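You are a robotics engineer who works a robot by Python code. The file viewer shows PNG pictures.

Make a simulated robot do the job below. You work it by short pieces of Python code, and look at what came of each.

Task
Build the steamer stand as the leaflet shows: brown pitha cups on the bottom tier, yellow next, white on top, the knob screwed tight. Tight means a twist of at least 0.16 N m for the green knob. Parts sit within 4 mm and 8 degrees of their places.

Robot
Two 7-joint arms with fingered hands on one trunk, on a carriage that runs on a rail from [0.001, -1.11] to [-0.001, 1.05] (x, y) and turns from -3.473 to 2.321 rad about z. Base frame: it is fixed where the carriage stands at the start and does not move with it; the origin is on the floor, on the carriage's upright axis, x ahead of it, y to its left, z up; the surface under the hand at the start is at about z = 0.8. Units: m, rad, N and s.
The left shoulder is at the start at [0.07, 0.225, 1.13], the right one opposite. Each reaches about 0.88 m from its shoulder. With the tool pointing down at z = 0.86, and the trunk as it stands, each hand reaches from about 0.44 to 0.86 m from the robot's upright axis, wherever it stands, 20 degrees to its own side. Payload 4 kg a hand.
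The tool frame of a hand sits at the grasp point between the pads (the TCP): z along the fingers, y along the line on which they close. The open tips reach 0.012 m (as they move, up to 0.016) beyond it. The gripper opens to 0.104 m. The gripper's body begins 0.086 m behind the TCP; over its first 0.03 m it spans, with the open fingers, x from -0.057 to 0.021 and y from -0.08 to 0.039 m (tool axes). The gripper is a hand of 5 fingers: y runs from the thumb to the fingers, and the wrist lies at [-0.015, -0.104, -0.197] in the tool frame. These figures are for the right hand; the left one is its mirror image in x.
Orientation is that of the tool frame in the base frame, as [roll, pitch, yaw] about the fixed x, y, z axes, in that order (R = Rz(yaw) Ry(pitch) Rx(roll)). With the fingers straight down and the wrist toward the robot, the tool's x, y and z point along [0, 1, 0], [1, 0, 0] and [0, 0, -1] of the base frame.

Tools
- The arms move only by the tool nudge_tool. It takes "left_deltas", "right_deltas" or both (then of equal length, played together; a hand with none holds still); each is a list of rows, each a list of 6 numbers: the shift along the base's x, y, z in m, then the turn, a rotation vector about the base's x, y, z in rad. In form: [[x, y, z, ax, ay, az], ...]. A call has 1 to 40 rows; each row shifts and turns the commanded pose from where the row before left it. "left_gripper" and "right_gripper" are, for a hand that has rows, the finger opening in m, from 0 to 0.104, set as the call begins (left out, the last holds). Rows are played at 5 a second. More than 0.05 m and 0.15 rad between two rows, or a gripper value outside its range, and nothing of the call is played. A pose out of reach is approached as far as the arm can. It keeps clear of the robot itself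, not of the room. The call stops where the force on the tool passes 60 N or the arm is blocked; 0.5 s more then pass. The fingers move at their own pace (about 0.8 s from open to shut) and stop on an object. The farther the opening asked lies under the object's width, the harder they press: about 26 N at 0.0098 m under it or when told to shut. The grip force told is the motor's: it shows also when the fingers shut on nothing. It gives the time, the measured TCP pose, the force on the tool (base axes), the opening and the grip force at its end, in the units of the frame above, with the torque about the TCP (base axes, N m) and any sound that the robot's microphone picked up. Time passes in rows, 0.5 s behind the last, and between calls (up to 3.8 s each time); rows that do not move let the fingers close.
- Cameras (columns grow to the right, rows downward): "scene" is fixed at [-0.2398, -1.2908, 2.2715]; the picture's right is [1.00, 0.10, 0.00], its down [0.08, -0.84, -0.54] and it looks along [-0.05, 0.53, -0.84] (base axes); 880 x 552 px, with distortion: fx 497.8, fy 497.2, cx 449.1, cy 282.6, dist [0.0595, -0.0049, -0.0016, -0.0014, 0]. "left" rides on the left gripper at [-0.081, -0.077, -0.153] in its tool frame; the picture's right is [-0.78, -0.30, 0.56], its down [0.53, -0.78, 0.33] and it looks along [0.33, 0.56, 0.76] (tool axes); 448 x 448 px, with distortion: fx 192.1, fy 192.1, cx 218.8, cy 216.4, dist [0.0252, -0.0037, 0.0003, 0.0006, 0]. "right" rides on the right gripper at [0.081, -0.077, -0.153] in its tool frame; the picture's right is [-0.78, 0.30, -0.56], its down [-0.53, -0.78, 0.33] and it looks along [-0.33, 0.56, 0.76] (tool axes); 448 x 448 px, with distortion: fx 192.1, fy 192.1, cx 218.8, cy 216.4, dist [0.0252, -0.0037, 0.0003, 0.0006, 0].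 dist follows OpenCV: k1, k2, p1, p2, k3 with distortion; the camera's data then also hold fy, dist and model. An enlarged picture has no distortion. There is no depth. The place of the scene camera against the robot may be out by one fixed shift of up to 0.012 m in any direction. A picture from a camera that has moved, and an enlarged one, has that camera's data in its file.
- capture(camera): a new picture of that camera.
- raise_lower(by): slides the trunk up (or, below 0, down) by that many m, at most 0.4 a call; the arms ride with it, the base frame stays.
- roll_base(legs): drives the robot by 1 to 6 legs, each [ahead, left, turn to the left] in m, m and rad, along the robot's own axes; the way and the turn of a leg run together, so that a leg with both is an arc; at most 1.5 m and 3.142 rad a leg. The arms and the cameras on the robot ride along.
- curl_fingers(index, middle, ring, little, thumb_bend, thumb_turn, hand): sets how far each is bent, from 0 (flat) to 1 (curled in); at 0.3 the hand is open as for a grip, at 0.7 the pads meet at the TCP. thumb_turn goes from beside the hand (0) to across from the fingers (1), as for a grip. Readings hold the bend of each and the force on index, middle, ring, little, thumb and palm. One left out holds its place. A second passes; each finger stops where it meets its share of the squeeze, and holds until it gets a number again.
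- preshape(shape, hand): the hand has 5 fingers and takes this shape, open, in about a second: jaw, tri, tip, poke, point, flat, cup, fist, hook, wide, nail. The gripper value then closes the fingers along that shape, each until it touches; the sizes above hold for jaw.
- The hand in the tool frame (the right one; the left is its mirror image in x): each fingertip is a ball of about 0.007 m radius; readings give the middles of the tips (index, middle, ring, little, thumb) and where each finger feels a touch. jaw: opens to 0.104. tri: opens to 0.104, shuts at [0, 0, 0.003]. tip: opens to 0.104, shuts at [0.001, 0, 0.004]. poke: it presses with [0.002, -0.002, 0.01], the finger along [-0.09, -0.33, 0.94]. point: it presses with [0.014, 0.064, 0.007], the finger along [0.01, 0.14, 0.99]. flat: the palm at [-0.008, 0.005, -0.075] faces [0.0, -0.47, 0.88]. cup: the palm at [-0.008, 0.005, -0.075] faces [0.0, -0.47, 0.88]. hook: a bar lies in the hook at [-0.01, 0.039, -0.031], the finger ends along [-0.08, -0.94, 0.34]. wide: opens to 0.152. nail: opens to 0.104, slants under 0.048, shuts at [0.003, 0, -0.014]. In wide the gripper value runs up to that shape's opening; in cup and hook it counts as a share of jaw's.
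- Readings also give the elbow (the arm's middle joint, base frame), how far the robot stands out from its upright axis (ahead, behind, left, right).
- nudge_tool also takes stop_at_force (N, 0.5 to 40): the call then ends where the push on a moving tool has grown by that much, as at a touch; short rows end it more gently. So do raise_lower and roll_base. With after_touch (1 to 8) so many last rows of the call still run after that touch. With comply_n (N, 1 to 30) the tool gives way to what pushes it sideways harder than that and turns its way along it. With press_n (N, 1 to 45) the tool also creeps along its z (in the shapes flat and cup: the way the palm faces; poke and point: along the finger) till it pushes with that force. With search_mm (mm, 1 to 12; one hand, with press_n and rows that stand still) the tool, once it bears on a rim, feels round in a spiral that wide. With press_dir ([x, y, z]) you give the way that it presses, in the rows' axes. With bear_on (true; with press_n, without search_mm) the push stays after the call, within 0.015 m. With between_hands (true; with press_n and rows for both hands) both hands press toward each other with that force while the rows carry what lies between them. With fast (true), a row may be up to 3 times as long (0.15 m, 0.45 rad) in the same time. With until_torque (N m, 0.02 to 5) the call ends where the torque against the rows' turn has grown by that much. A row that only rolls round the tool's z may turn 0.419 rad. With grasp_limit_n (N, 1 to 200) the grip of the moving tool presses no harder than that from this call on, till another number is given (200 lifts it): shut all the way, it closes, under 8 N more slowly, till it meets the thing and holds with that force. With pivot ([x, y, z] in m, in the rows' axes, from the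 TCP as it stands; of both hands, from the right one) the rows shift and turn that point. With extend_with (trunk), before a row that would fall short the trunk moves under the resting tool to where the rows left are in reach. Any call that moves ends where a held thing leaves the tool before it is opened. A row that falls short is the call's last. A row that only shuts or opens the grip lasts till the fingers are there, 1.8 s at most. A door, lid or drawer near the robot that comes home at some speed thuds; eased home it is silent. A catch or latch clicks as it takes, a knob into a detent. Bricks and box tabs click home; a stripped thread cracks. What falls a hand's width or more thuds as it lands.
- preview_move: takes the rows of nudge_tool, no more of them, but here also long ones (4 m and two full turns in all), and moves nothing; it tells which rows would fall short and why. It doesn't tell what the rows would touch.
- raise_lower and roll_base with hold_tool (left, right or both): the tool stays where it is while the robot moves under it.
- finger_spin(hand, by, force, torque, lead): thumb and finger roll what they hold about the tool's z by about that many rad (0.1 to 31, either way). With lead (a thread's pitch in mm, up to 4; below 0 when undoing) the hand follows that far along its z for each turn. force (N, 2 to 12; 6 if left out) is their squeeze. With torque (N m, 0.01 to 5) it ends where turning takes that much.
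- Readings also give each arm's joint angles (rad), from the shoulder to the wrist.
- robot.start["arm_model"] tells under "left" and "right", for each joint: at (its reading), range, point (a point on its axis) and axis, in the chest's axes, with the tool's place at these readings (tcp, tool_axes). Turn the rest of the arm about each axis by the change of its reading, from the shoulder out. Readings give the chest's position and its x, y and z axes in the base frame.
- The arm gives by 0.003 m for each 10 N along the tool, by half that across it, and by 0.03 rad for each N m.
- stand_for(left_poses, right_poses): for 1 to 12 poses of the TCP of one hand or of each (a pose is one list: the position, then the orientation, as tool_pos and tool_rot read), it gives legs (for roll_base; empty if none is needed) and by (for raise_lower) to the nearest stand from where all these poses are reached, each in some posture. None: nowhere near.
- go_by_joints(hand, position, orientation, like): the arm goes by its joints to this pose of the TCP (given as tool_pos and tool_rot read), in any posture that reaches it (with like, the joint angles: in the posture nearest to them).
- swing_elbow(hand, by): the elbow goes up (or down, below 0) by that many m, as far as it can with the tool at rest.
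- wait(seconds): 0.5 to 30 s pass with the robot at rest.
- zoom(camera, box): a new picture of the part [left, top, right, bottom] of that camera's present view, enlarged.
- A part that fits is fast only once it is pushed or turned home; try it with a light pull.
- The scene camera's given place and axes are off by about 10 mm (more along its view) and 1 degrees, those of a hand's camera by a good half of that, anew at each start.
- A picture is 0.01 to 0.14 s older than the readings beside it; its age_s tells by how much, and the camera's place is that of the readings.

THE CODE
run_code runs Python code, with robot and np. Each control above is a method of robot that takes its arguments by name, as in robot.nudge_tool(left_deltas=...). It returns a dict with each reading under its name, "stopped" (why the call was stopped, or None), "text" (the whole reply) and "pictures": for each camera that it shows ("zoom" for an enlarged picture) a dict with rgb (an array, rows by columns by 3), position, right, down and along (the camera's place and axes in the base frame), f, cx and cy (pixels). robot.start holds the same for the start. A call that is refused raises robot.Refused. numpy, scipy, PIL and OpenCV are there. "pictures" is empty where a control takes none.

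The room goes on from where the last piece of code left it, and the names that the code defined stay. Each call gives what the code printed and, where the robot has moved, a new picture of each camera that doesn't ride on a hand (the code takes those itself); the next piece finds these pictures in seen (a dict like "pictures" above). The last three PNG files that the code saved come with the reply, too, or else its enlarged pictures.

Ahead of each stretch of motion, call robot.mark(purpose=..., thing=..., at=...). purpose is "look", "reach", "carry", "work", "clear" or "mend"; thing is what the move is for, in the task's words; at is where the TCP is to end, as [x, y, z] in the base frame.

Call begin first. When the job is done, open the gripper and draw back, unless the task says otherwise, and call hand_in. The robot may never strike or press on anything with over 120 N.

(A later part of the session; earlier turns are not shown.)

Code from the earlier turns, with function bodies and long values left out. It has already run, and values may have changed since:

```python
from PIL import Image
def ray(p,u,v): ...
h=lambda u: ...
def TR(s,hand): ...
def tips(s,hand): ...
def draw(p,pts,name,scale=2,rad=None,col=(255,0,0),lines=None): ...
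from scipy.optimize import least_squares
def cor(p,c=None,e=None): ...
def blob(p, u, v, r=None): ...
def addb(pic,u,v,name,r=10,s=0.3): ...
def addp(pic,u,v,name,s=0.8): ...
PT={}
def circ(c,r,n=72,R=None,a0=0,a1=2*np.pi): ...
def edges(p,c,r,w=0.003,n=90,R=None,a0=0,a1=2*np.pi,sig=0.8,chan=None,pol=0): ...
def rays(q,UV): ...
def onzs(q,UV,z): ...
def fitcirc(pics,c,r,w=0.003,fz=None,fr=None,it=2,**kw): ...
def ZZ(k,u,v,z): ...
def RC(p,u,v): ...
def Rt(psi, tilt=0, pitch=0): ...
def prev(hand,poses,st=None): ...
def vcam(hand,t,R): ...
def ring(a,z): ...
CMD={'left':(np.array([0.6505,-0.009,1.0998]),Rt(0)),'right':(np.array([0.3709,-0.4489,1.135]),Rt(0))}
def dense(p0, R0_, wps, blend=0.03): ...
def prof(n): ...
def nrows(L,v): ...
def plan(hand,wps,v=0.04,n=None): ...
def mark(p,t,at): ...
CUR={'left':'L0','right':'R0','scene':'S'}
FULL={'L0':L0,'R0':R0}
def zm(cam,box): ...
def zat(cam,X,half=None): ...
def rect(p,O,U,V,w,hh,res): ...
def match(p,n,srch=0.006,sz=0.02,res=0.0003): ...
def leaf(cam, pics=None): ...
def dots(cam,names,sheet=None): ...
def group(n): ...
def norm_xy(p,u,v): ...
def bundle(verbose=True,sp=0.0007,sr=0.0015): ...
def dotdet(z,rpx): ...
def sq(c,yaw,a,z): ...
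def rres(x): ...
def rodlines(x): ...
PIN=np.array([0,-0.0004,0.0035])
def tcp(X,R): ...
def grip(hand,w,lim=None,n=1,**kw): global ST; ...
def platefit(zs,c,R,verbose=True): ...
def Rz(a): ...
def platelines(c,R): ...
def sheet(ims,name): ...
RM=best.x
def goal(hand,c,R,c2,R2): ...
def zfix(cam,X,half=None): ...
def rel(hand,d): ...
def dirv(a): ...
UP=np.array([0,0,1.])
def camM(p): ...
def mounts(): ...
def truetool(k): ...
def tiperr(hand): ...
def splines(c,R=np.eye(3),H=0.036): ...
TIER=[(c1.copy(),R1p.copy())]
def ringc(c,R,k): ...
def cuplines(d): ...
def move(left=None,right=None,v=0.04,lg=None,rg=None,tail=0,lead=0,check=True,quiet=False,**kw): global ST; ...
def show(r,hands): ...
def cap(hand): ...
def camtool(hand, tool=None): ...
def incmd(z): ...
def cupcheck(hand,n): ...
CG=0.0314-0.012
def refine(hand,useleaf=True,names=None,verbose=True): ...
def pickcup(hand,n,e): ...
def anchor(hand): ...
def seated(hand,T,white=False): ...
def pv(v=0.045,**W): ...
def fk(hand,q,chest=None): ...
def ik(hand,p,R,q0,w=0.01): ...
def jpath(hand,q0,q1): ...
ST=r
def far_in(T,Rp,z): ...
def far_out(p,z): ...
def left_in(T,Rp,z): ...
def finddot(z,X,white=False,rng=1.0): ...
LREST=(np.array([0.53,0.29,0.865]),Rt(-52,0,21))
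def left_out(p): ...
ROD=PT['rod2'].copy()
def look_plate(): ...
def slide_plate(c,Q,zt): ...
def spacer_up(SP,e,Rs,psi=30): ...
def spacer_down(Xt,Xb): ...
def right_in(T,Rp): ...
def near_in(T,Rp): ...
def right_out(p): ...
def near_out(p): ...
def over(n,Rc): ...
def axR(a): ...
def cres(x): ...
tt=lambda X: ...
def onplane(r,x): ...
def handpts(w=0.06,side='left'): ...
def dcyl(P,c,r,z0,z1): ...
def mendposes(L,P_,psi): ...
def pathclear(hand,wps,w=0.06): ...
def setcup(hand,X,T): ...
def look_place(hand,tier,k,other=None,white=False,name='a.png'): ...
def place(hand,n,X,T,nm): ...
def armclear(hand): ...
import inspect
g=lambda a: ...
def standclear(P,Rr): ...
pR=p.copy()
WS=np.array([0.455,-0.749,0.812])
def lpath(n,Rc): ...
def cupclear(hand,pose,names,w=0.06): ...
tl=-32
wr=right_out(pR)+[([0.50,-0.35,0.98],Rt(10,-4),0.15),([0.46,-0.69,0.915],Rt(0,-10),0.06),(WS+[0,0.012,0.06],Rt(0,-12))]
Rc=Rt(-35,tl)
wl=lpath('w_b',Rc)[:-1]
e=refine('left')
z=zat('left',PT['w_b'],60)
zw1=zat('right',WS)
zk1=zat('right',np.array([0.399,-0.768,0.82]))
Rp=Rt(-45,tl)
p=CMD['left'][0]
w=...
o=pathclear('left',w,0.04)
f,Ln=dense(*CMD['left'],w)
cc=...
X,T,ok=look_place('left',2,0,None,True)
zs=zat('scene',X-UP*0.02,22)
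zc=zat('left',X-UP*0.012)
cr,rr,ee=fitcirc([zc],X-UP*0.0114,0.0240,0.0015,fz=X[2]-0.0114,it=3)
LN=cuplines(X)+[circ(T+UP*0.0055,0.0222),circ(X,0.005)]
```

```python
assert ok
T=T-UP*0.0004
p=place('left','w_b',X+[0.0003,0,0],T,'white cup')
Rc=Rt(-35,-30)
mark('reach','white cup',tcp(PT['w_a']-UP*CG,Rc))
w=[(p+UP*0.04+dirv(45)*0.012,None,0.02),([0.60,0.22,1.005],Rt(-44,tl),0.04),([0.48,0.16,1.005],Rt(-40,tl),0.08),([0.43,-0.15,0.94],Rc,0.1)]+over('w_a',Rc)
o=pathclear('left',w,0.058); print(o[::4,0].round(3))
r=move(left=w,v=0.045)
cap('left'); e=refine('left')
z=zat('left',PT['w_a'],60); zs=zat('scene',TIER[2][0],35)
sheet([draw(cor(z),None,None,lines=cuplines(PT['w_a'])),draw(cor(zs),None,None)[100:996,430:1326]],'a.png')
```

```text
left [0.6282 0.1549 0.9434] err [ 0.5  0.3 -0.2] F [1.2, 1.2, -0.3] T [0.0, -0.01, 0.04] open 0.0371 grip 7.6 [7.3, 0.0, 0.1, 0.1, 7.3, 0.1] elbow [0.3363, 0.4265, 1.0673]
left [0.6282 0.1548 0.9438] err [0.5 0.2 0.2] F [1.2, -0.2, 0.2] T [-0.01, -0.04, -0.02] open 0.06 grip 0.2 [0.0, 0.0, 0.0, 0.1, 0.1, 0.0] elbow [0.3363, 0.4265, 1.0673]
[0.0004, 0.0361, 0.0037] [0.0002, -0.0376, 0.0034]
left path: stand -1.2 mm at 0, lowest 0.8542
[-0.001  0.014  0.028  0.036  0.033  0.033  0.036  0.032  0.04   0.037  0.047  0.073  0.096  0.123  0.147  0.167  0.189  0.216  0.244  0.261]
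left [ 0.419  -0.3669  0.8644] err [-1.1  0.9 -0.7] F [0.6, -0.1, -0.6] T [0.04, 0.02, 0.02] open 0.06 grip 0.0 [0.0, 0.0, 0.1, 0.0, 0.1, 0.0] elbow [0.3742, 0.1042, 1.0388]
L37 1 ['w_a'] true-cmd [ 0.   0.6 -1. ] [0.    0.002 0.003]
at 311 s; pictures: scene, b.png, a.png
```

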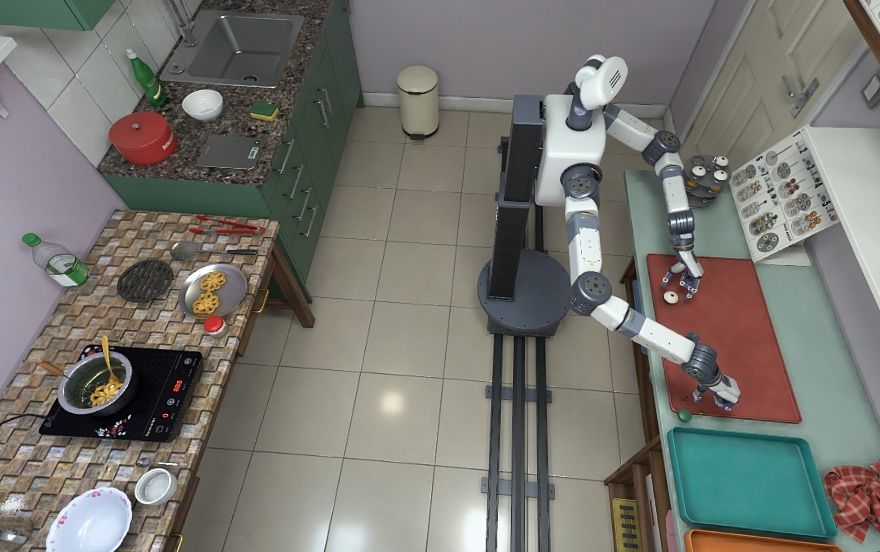

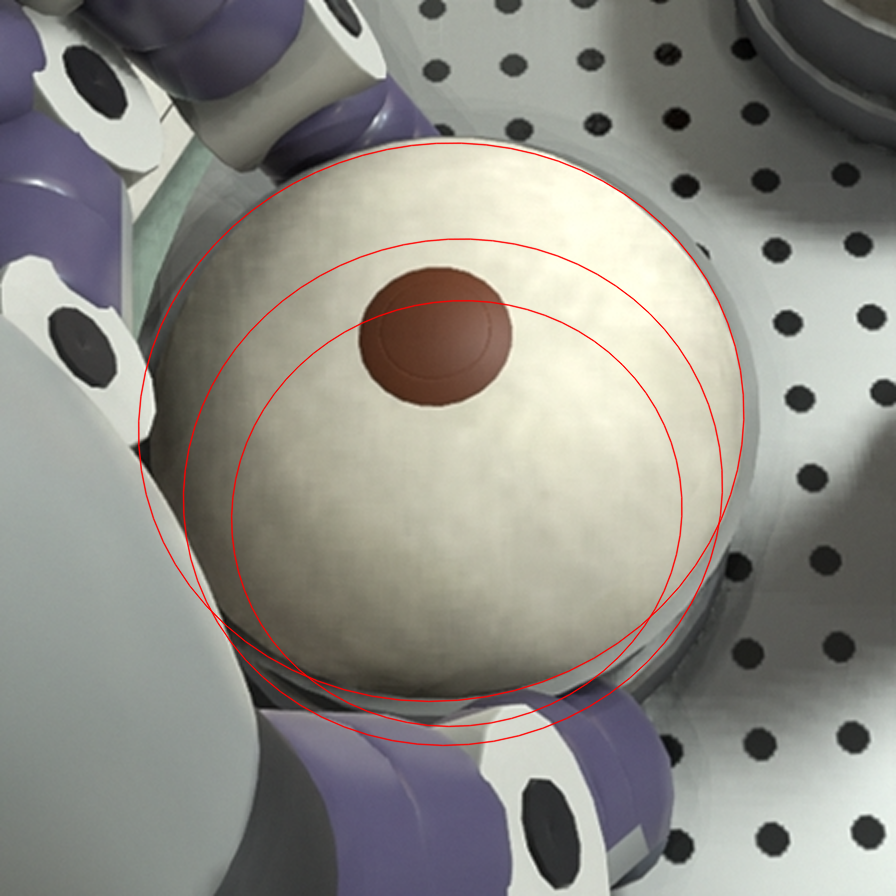

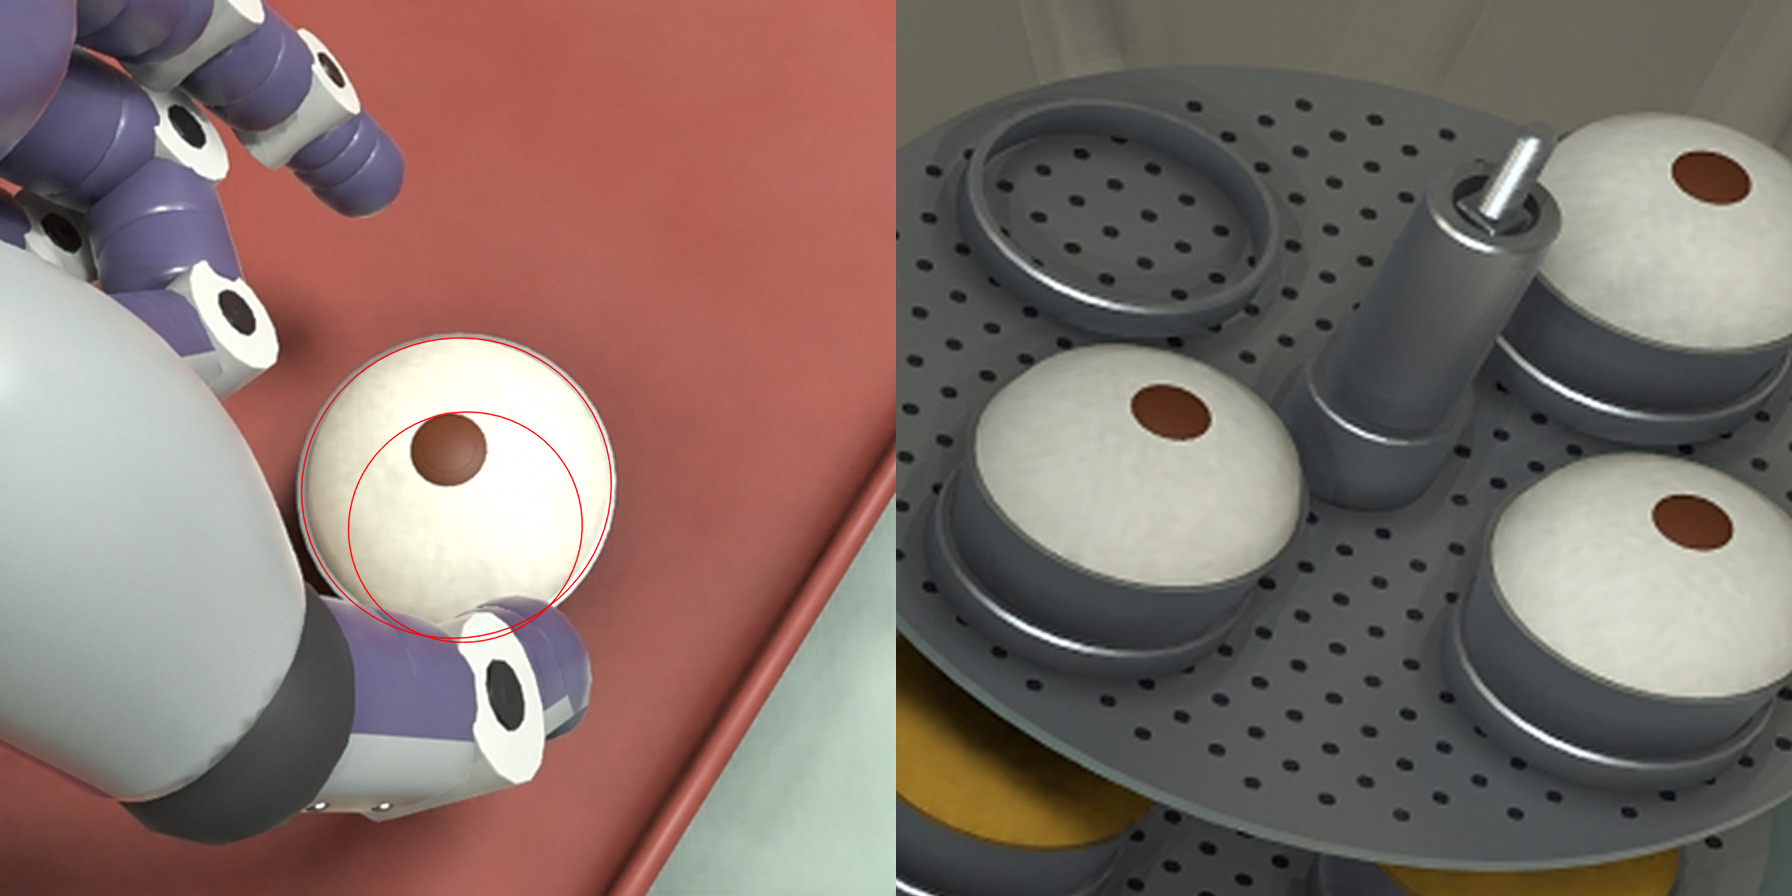

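```python
T=ringc(*TIER[2],1); Rp=Rt(20,-30)
pickcup('left','w_a',e); p=CMD['left'][0]
mark('carry','white cup',tcp(T+UP*0.012,Rp))
w=[(p+UP*0.07+[0,0.015,0],None,0.04),([0.43,-0.1,0.975],Rt(-25,-30),0.1),([0.455,0.14,1.0],Rt(5,-30),0.07),(tcp(T+[-0.03,0.022,0.055],Rp),Rp,0.03),(tcp(T+UP*0.026,Rp),Rp)]
o=pathclear('left',w,0.04)
f,Ln=dense(*CMD['left'],w); 
cc=np.array([standclear((f(t)[0]+f(t)[1]@PIN)[None]+np.array([[0,0,-0.003],[0,0,0.008]]),0.0235).min() for t in np.linspace(0,Ln,100)]); print(np.round(cc*1e3)[40:])
assert o[:,0].min()>0.008 and cc[:93].min()>0.015
r=move(left=w,v=0.045); armclear('left'); print(ST['left_joint angles'])
X,T,ok=look_place('left',2,1,None,True)
zs=zat('scene',X-UP*0.02,22); LN=cuplines(X)+[circ(T+UP*0.0055,0.0222),circ(X,0.005)]
Image.fromarray(draw(cor(zs),None,None,lines=LN)[100:996,430:1326]).save('b.png')
```

```text
left [ 0.4205 -0.3667  0.8208] err [ 0.5  1.7 -0.9] F [0.4, -0.3, -0.2] T [-0.02, 0.0, -0.01] open 0.06 grip 0.0 [0.1, 0.1, 0.0, 0.0, 0.0, 0.0] elbow [0.3644, 0.1003, 1.0153]
left [ 0.4205 -0.3668  0.8208] err [ 0.5  1.6 -0.9] F [-0.6, -0.1, -0.5] T [0.0, -0.02, 0.0] open 0.0388 grip 7.9 [7.4, 0.1, 0.0, 0.0, 7.3, 0.1] elbow [0.3644, 0.1003, 1.0153]
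[-0.0002, 0.0248, 0.004] [0.0, -0.0293, 0.0031]
left path: stand 18.1 mm at 79, lowest 0.8108
[212. 206. 200. 194. 188. 182. 176. 171. 165. 159. 154. 148. 143. 137. 132. 127. 121. 116. 111. 106. 100.  95.  90.  85.  80.  75.  71.  67.  63.  60.  57.
  55.  53.  51.  50.  49.  49.  48.  48.  47.  46.  46.  45.  45.  43.  41.  39.  37.  35.  34.  32.  30.  27.  24.  21.  17.  13.   8.   4.  -0.]
left [0.5542 0.1749 0.9571] err [-0.3  1.6  0.4] F [0.4, 0.8, 0.2] T [-0.02, 0.01, 0.02] open 0.0383 grip 8.2 [7.0, 0.0, 0.0, 0.1, 7.0, 0.0] elbow [0.2473, 0.5161, 1.0947]
forearm clear 0.176 [0.2456 0.514  1.0949] [0.4168 0.244  1.119 ]
[1.356, 1.073, -1.353, 2.155, 0.867, -1.122, 1.721]
L38 28 [] true-cmd [0.2 0.5 0.6] [-0.004 -0.002 -0.001]
plate [0.5829 0.1281 0.9277] normal [ 0.0008 -0.0036  1.    ] yaw 31.97 n [102] med px 0.03
dot-pin [-0.  -0.9  0. ] area 0.92 dot-ring [-0.6 -0.9 45.8] ok True
at 319 s; pictures: scene, a.png, b.png
```

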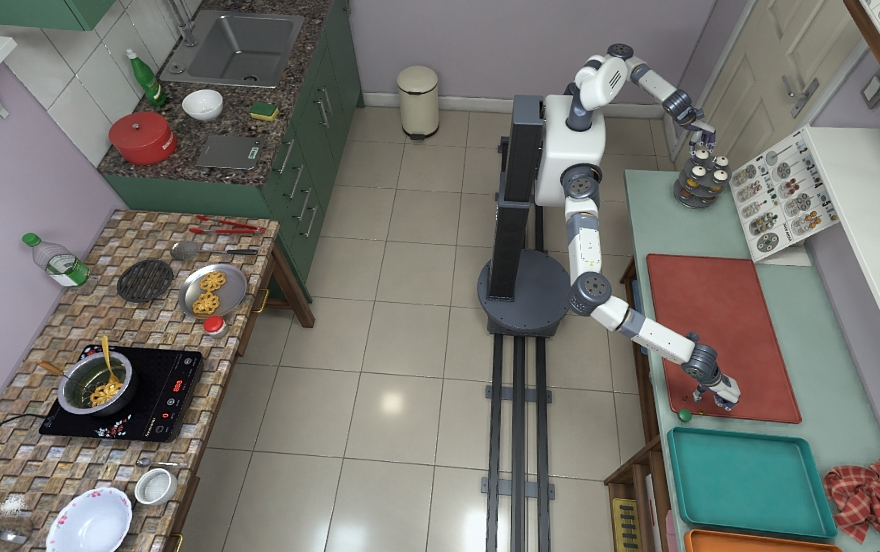

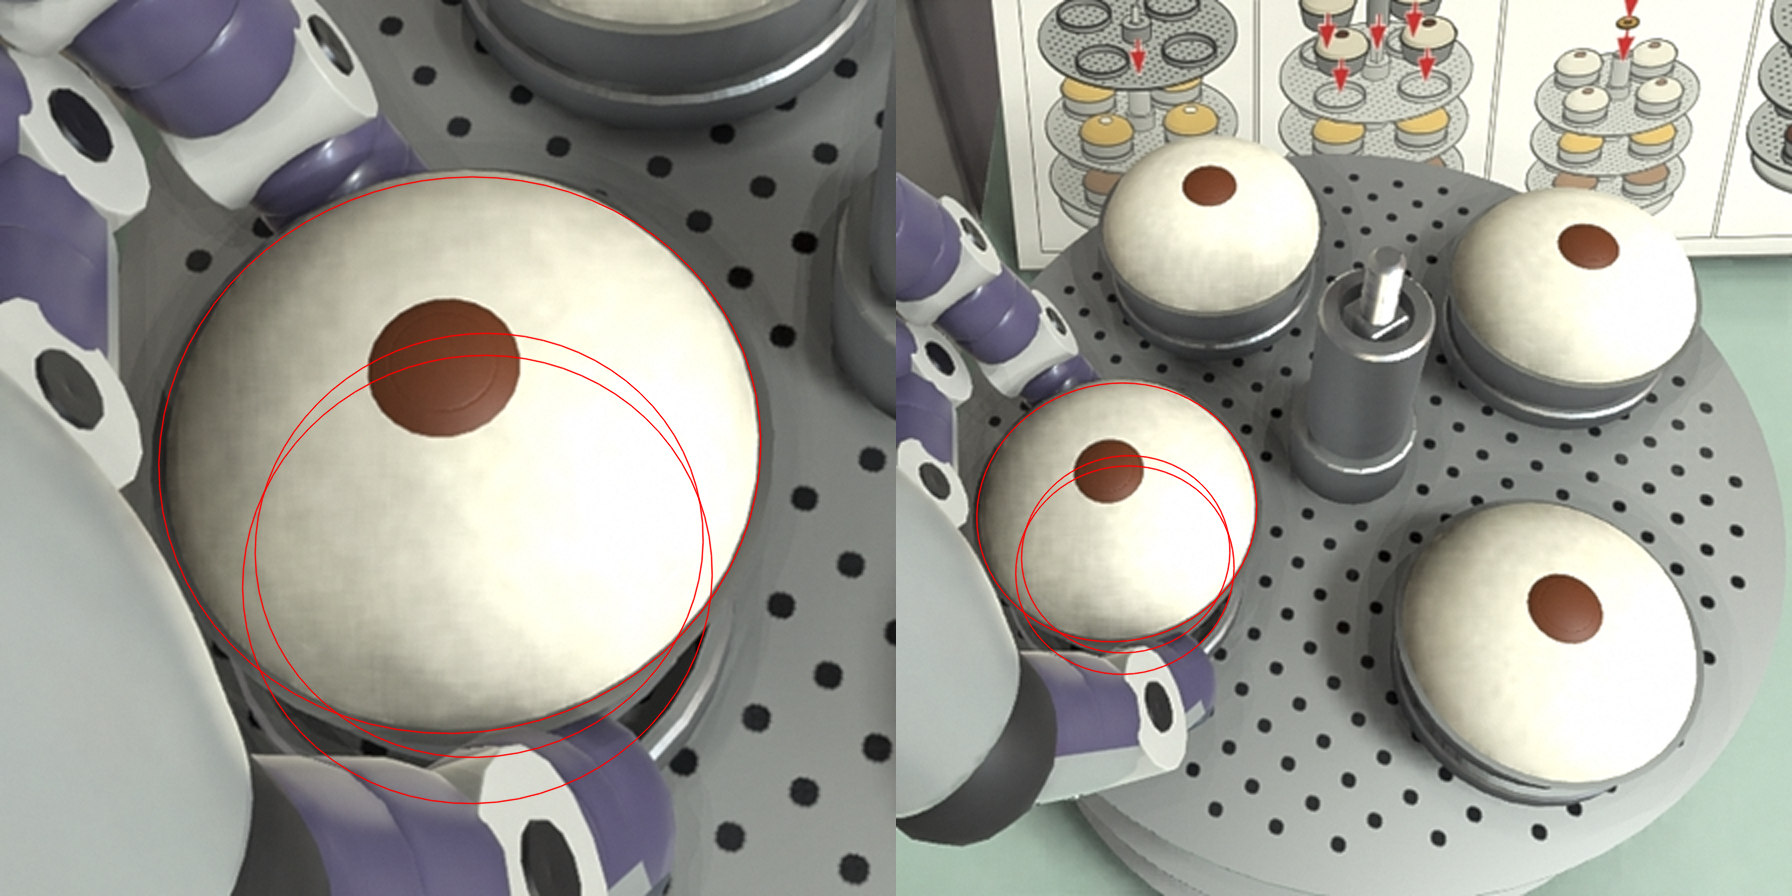

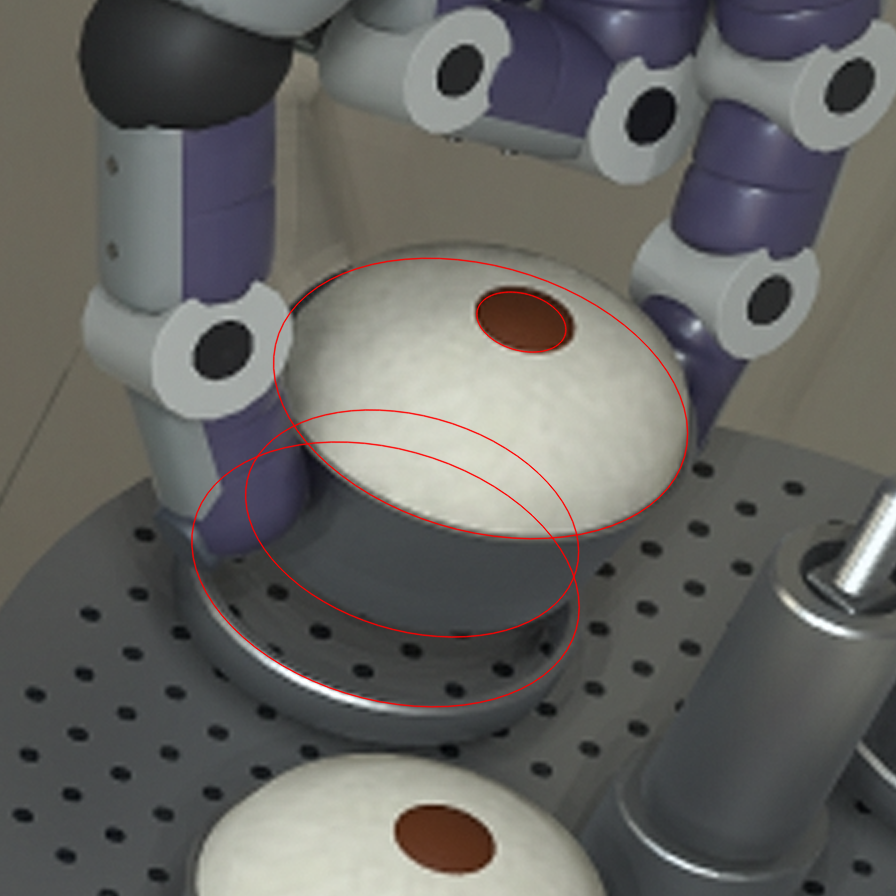

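```python
assert ok
p=place('left','w_a',X,T,'white cup')
w=[(p+UP*0.04+dirv(110)*0.014,None,0.02),(p+UP*0.05+dirv(105)*0.085,Rt(-5,-18),0.04),([0.525,0.295,0.92],Rt(-38,-3,12),0.03),LREST]
o=pathclear('left',w,0.058); print(o[::4,0].round(3)); print(pv(left=w))
assert o[6:,0].min()>0.008
mark('clear','white cup',LREST[0])
r=move(left=w,v=0.04)
cap('left'); refine('left'); print(ST['left_joint angles'])
zl=zat('left',ROD-UP*0.005,20); zl2=zat('left',TIER[1][0]+UP*0.02,100); zs=zat('scene',TIER[2][0]-UP*0.03,55)
sheet([draw(cor(zl),None,None,lines=rodlines(RM)),draw(cor(zl),None,None),draw(cor(zl2),None,None),draw(cor(zs),None,None)[100:996,430:1326]],'a.png')
```

```text
left [0.5553 0.1751 0.9416] err [ 0.   0.3 -1. ] F [0.4, 0.8, 0.5] T [0.02, -0.01, 0.02] open 0.0365 grip 7.8 [7.3, 0.0, 0.0, 0.0, 7.2, 0.0] elbow [0.2424, 0.5163, 1.0896]
left [0.5554 0.1748 0.9412] err [ 0.1  0.  -1.4] F [0.5, -0.5, 0.3] T [-0.01, -0.01, 0.0] open 0.0605 grip 0.0 [0.0, 0.1, 0.0, 0.1, 0.1, 0.1] elbow [0.2452, 0.5134, 1.0878]
[-0.0003, 0.0361, 0.0039] [-0.0002, -0.0371, 0.0029]
left path: stand 0.1 mm at 0, lowest 0.8418
[0.    0.006 0.019 0.026 0.031 0.037 0.044 0.051 0.055 0.057 0.057 0.056 0.054 0.053 0.053 0.055 0.054 0.053 0.052 0.051]
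(13, ['every row is in reach'])
left [0.5297 0.2913 0.8622] err [-0.3  1.3 -2.8] F [-0.1, 0.3, -0.6] T [0.04, 0.0, 0.01] open 0.0601 grip 0.1 [0.1, 0.1, 0.1, 0.0, 0.0, 0.1] elbow [0.152, 0.5518, 1.0887]
L39 9 [] true-cmd [-0.   0.7 -2.5] [-0.001  0.002  0.006]
[1.065, 1.356, -1.349, 1.808, 2.236, -0.518, -1.012]
at 325 s; pictures: scene, b.png, a.png
```

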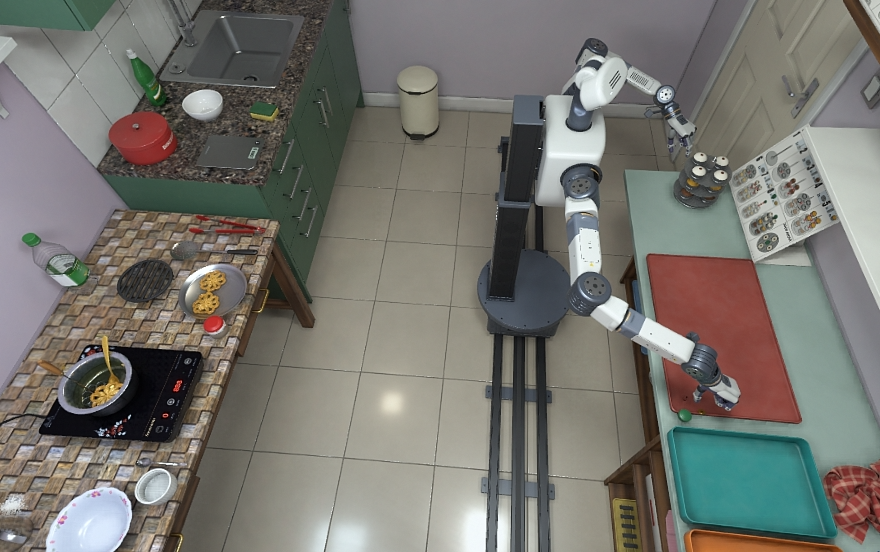

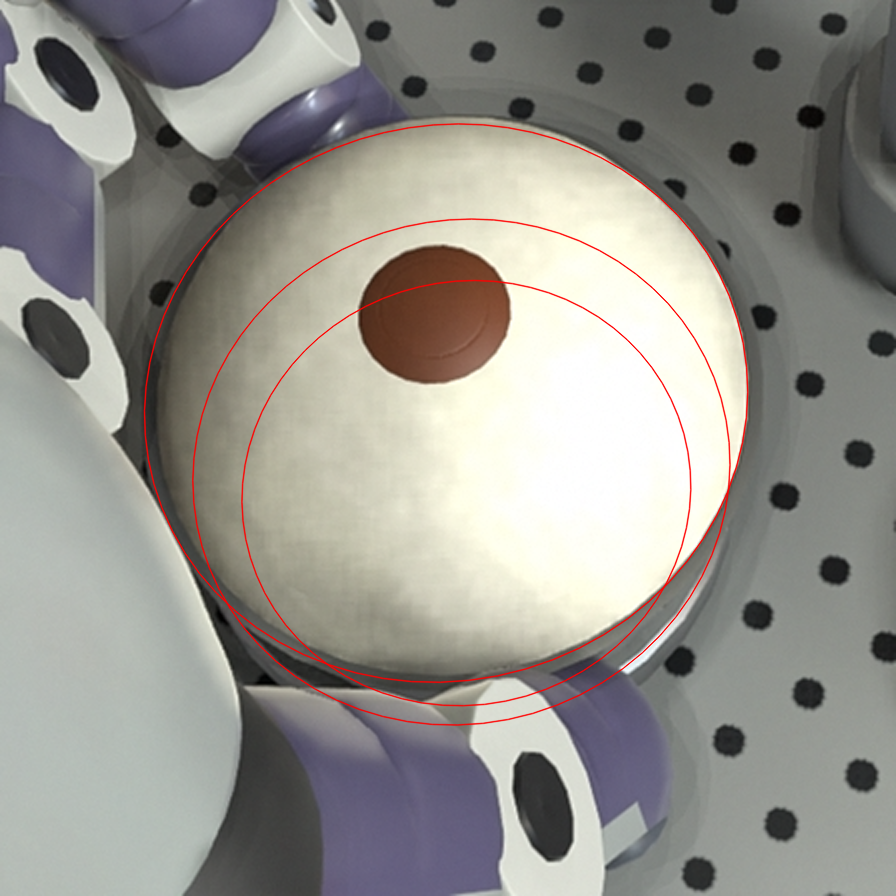

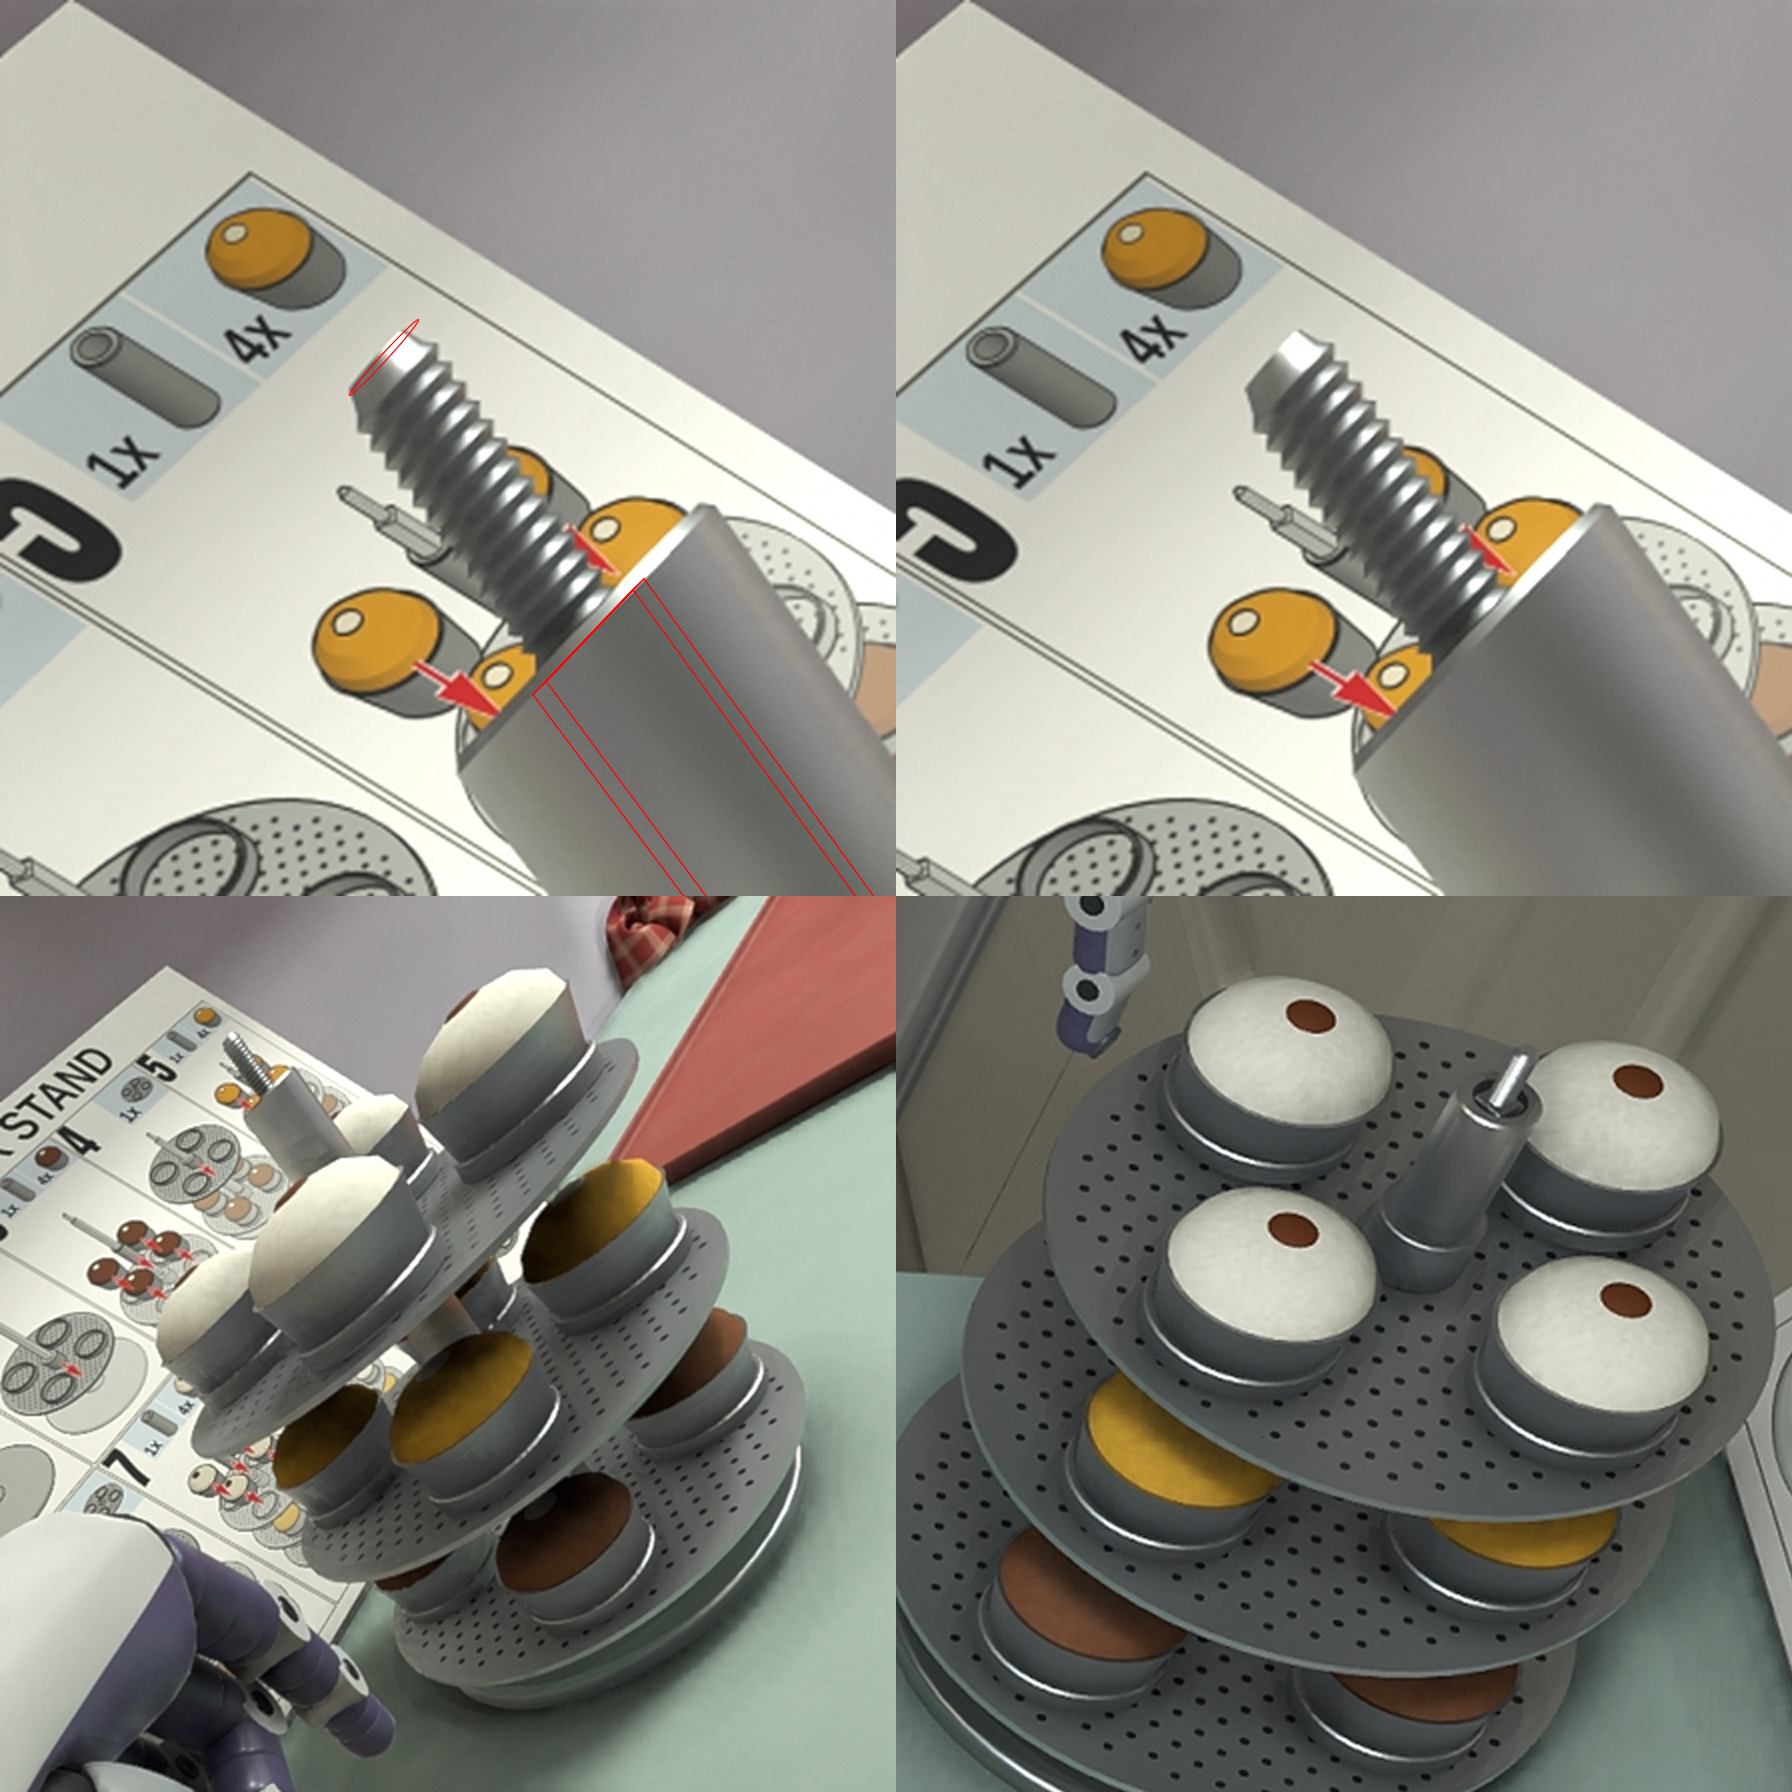

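```python
zw=zat('scene',WS,14); zw1=zat('right',WS,18)
Image.fromarray(np.hstack([draw(cor(zw),None,None)[100:996,430:1326],draw(cor(zw1),None,None)])).save('a.png')
print(cor(zw1)['position'],zw1['f'],zw['f'],zw['rgb'].shape)
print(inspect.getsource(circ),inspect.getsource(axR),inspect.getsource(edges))
```

```text
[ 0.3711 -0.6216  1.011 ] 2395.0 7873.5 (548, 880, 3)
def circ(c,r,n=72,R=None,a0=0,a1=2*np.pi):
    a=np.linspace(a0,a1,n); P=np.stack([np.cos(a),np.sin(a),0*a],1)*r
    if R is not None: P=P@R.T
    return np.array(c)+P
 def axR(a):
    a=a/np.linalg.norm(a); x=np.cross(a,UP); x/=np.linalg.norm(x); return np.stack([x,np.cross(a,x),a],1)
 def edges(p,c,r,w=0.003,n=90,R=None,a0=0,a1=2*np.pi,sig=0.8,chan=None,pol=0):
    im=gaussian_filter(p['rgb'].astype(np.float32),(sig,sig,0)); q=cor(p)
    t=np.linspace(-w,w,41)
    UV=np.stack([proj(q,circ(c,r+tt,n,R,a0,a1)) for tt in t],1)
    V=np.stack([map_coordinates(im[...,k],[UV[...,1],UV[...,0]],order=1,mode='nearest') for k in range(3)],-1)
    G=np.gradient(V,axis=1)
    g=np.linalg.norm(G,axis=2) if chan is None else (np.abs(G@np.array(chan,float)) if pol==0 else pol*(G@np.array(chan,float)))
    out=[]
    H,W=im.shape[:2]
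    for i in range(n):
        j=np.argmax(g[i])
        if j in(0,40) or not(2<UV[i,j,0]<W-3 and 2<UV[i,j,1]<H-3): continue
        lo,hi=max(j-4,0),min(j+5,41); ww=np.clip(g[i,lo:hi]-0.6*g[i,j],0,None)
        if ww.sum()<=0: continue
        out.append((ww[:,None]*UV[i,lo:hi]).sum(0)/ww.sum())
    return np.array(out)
at 325 s; pictures: a.png
```

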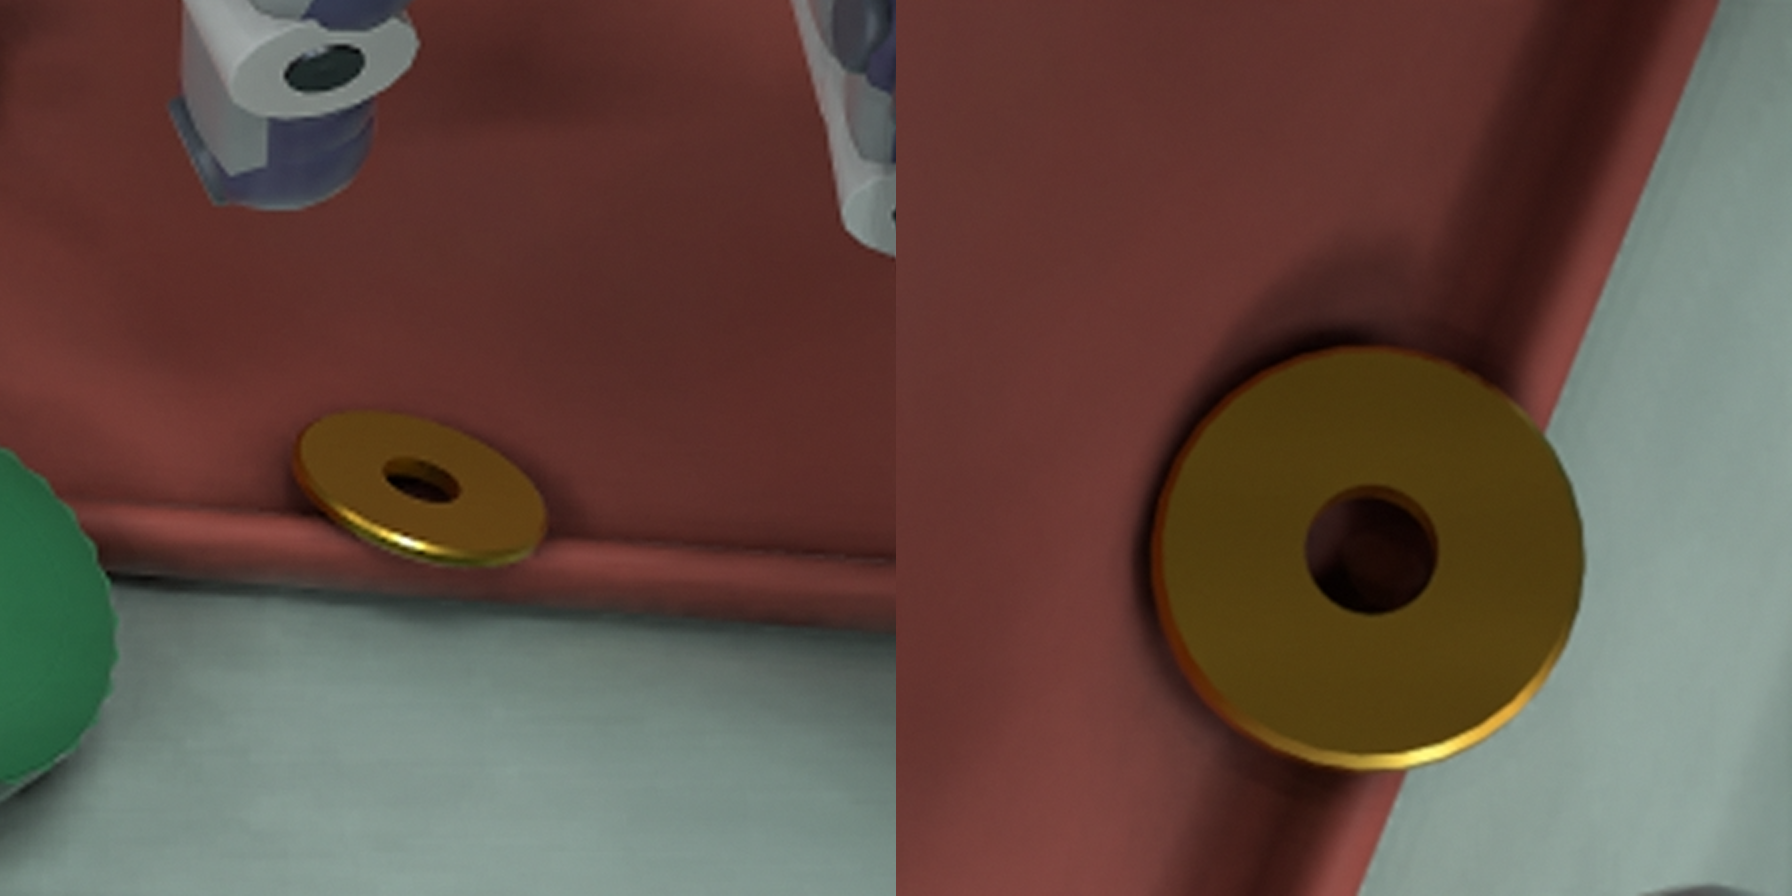

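```python
so=np.array([(298,445),(310,421),(350,411),(400,416),(450,431),(500,460),(535,492),(546,520),(530,545),(480,552),(430,542),(370,515),(320,480)])+[430,100]
si=np.array([(383,468),(405,456),(440,467),(461,491),(440,502),(405,492)])+[430,100]
ro=np.array([(1372,350),(1584,560),(1372,755),(1163,550),(1521,700),(1522,407),(1224,410),(1222,692)])-[896,0]
ri=np.array([(1305,549),(1372,484),(1438,550),(1372,614)])-[896,0]
def onpl(z,uv,c,n):
    out=[]
    for u,v in uv:
        o,d=ray(cor(z),u,v); out.append(o+d*((c-o)@n)/(d@n))
    return np.array(out)
def nrm(a,b): n=np.array([a,b,1.]); return n/np.linalg.norm(n)
def fitw(D,x0):
    def res(x):
        c=x[:3]; n=nrm(*x[3:5])
        return np.concatenate([np.linalg.norm(onpl(z,uv,c,n)-c,axis=1)-x[5+k] for z,uv,k in D])
    s=least_squares(res,x0,x_scale=[1e-3]*3+[.1,.1,1e-3,1e-3],loss='cauchy',f_scale=2e-4); return s.x,np.median(np.abs(s.fun))
D=[(zw,h(so),0),(zw,h(si),1),(zw1,h(ro),0),(zw1,h(ri),1)]
x,m=fitw(D,np.r_[WS,0,0.35,0.0105,0.0033]); print(x,m)
WC=x[:3]; WN=nrm(*x[3:5]); print(WN,np.degrees(np.arccos(WN[2])))
def wlines(c,n,t=0.002):
    R=axR(n) if abs(n[2])<0.99999 else np.eye(3)
    return [circ(c,x[5],R=R),circ(c,x[6],R=R),circ(c-n*t,x[5]+0.0003,R=R),circ(c-n*t,x[6],R=R)]
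print('low edge z of top face',(WC[2]-x[5]*np.hypot(*WN[:2])))
Image.fromarray(np.hstack([draw(cor(zw),None,None,lines=wlines(WC,WN))[100:996,430:1326],draw(cor(zw1),None,None,lines=wlines(WC,WN))])).save('a.png')
```

```text
[ 0.4516 -0.7525  0.8125  0.0798  0.7125  0.0108  0.0035] 8.649562671129984e-05
[0.0648 0.579  0.8127] 35.63820171110429
low edge z of top face 0.8062729980140516
at 325 s; pictures: a.png
```

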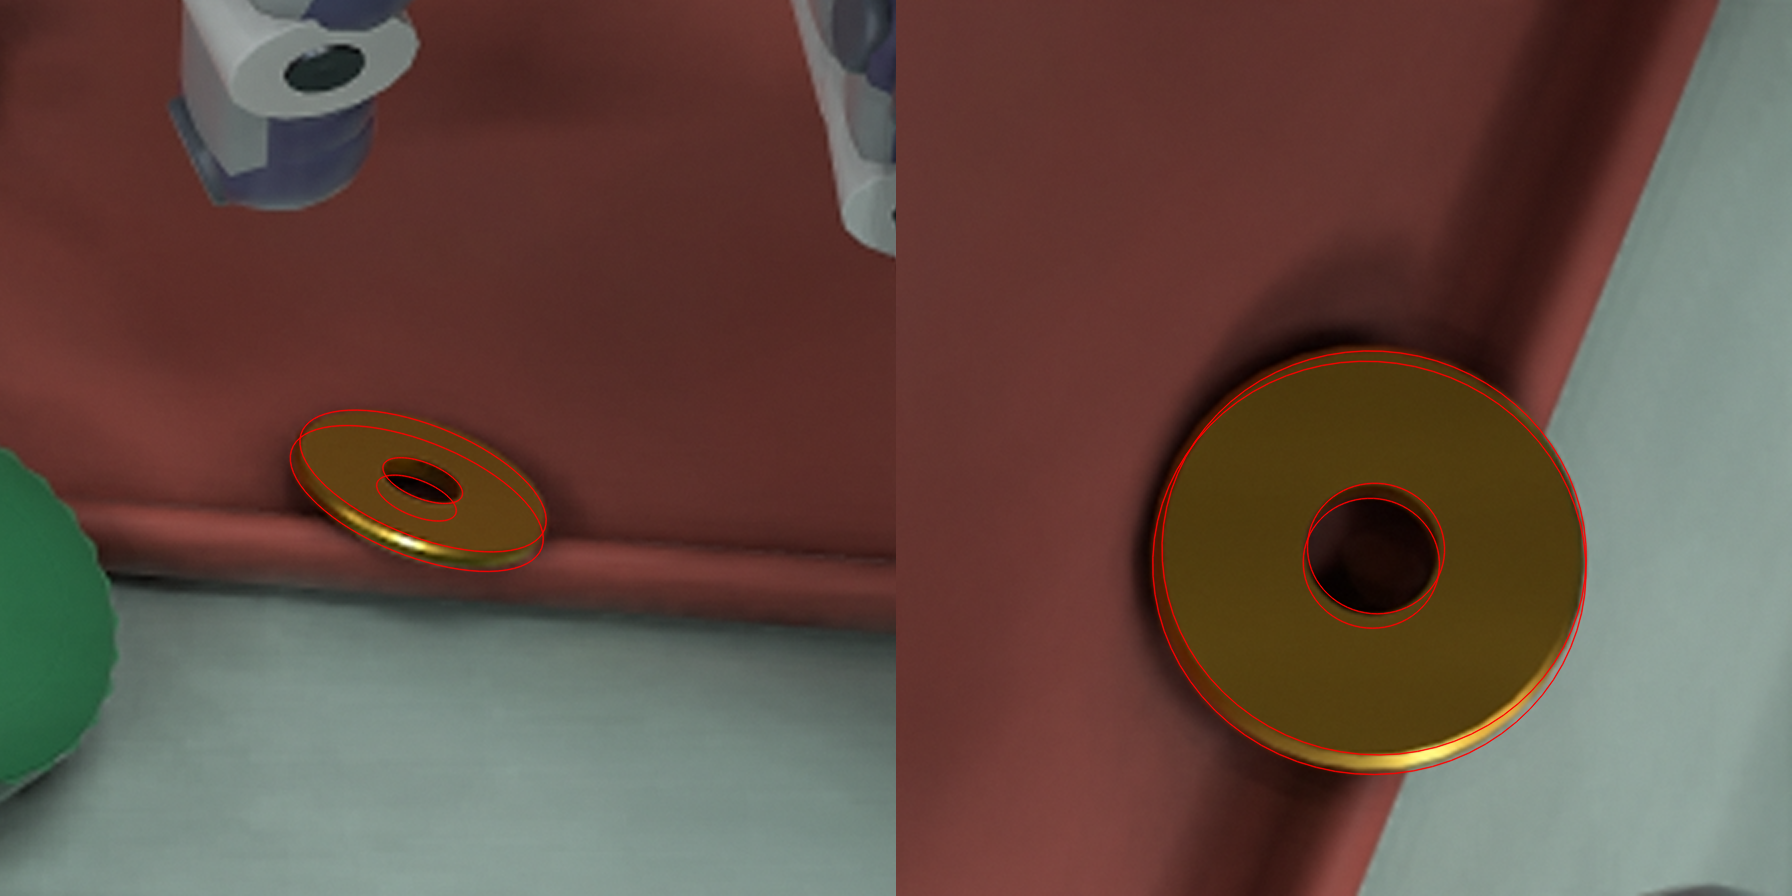

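```python
KN0=np.array([0.399,-0.768,0.82])
zk=zat('scene',KN0,16); zk1=zat('right',KN0,26)
Image.fromarray(np.hstack([draw(cor(zk),None,None)[100:996,430:1326],draw(cor(zk1),None,None)])).save('a.png')
# rim tube from three silhouettes
def plane(z,a,b):
    o,d1=RC(z,*a); _,d2=RC(z,*b); n=np.cross(d1,d2); n/=np.linalg.norm(n); return o,n
P1=plane(zw1,(1718-896,0),(1362-896,890)); P2=plane(zw,(100+430,506+100),(890+430,560+100)); P3=plane(zw,(110+430,572+100),(890+430,628+100))
for o,n in (P1,P2,P3): print(n, 'y at x=.4516,z=.8065:', o[1]-((0.4516-o[0])*n[0]+(0.8065-o[2])*n[2])/n[1])
```

```text
[-0.0048  0.8202 -0.5721] y at x=.4516,z=.8065: -0.7638042014576001
[ 0.0121 -0.9395 -0.3422] y at x=.4516,z=.8065: -0.7549893669179218
[ 0.0089 -0.9404 -0.3399] y at x=.4516,z=.8065: -0.7614698793788834
at 325 s; pictures: a.png
```

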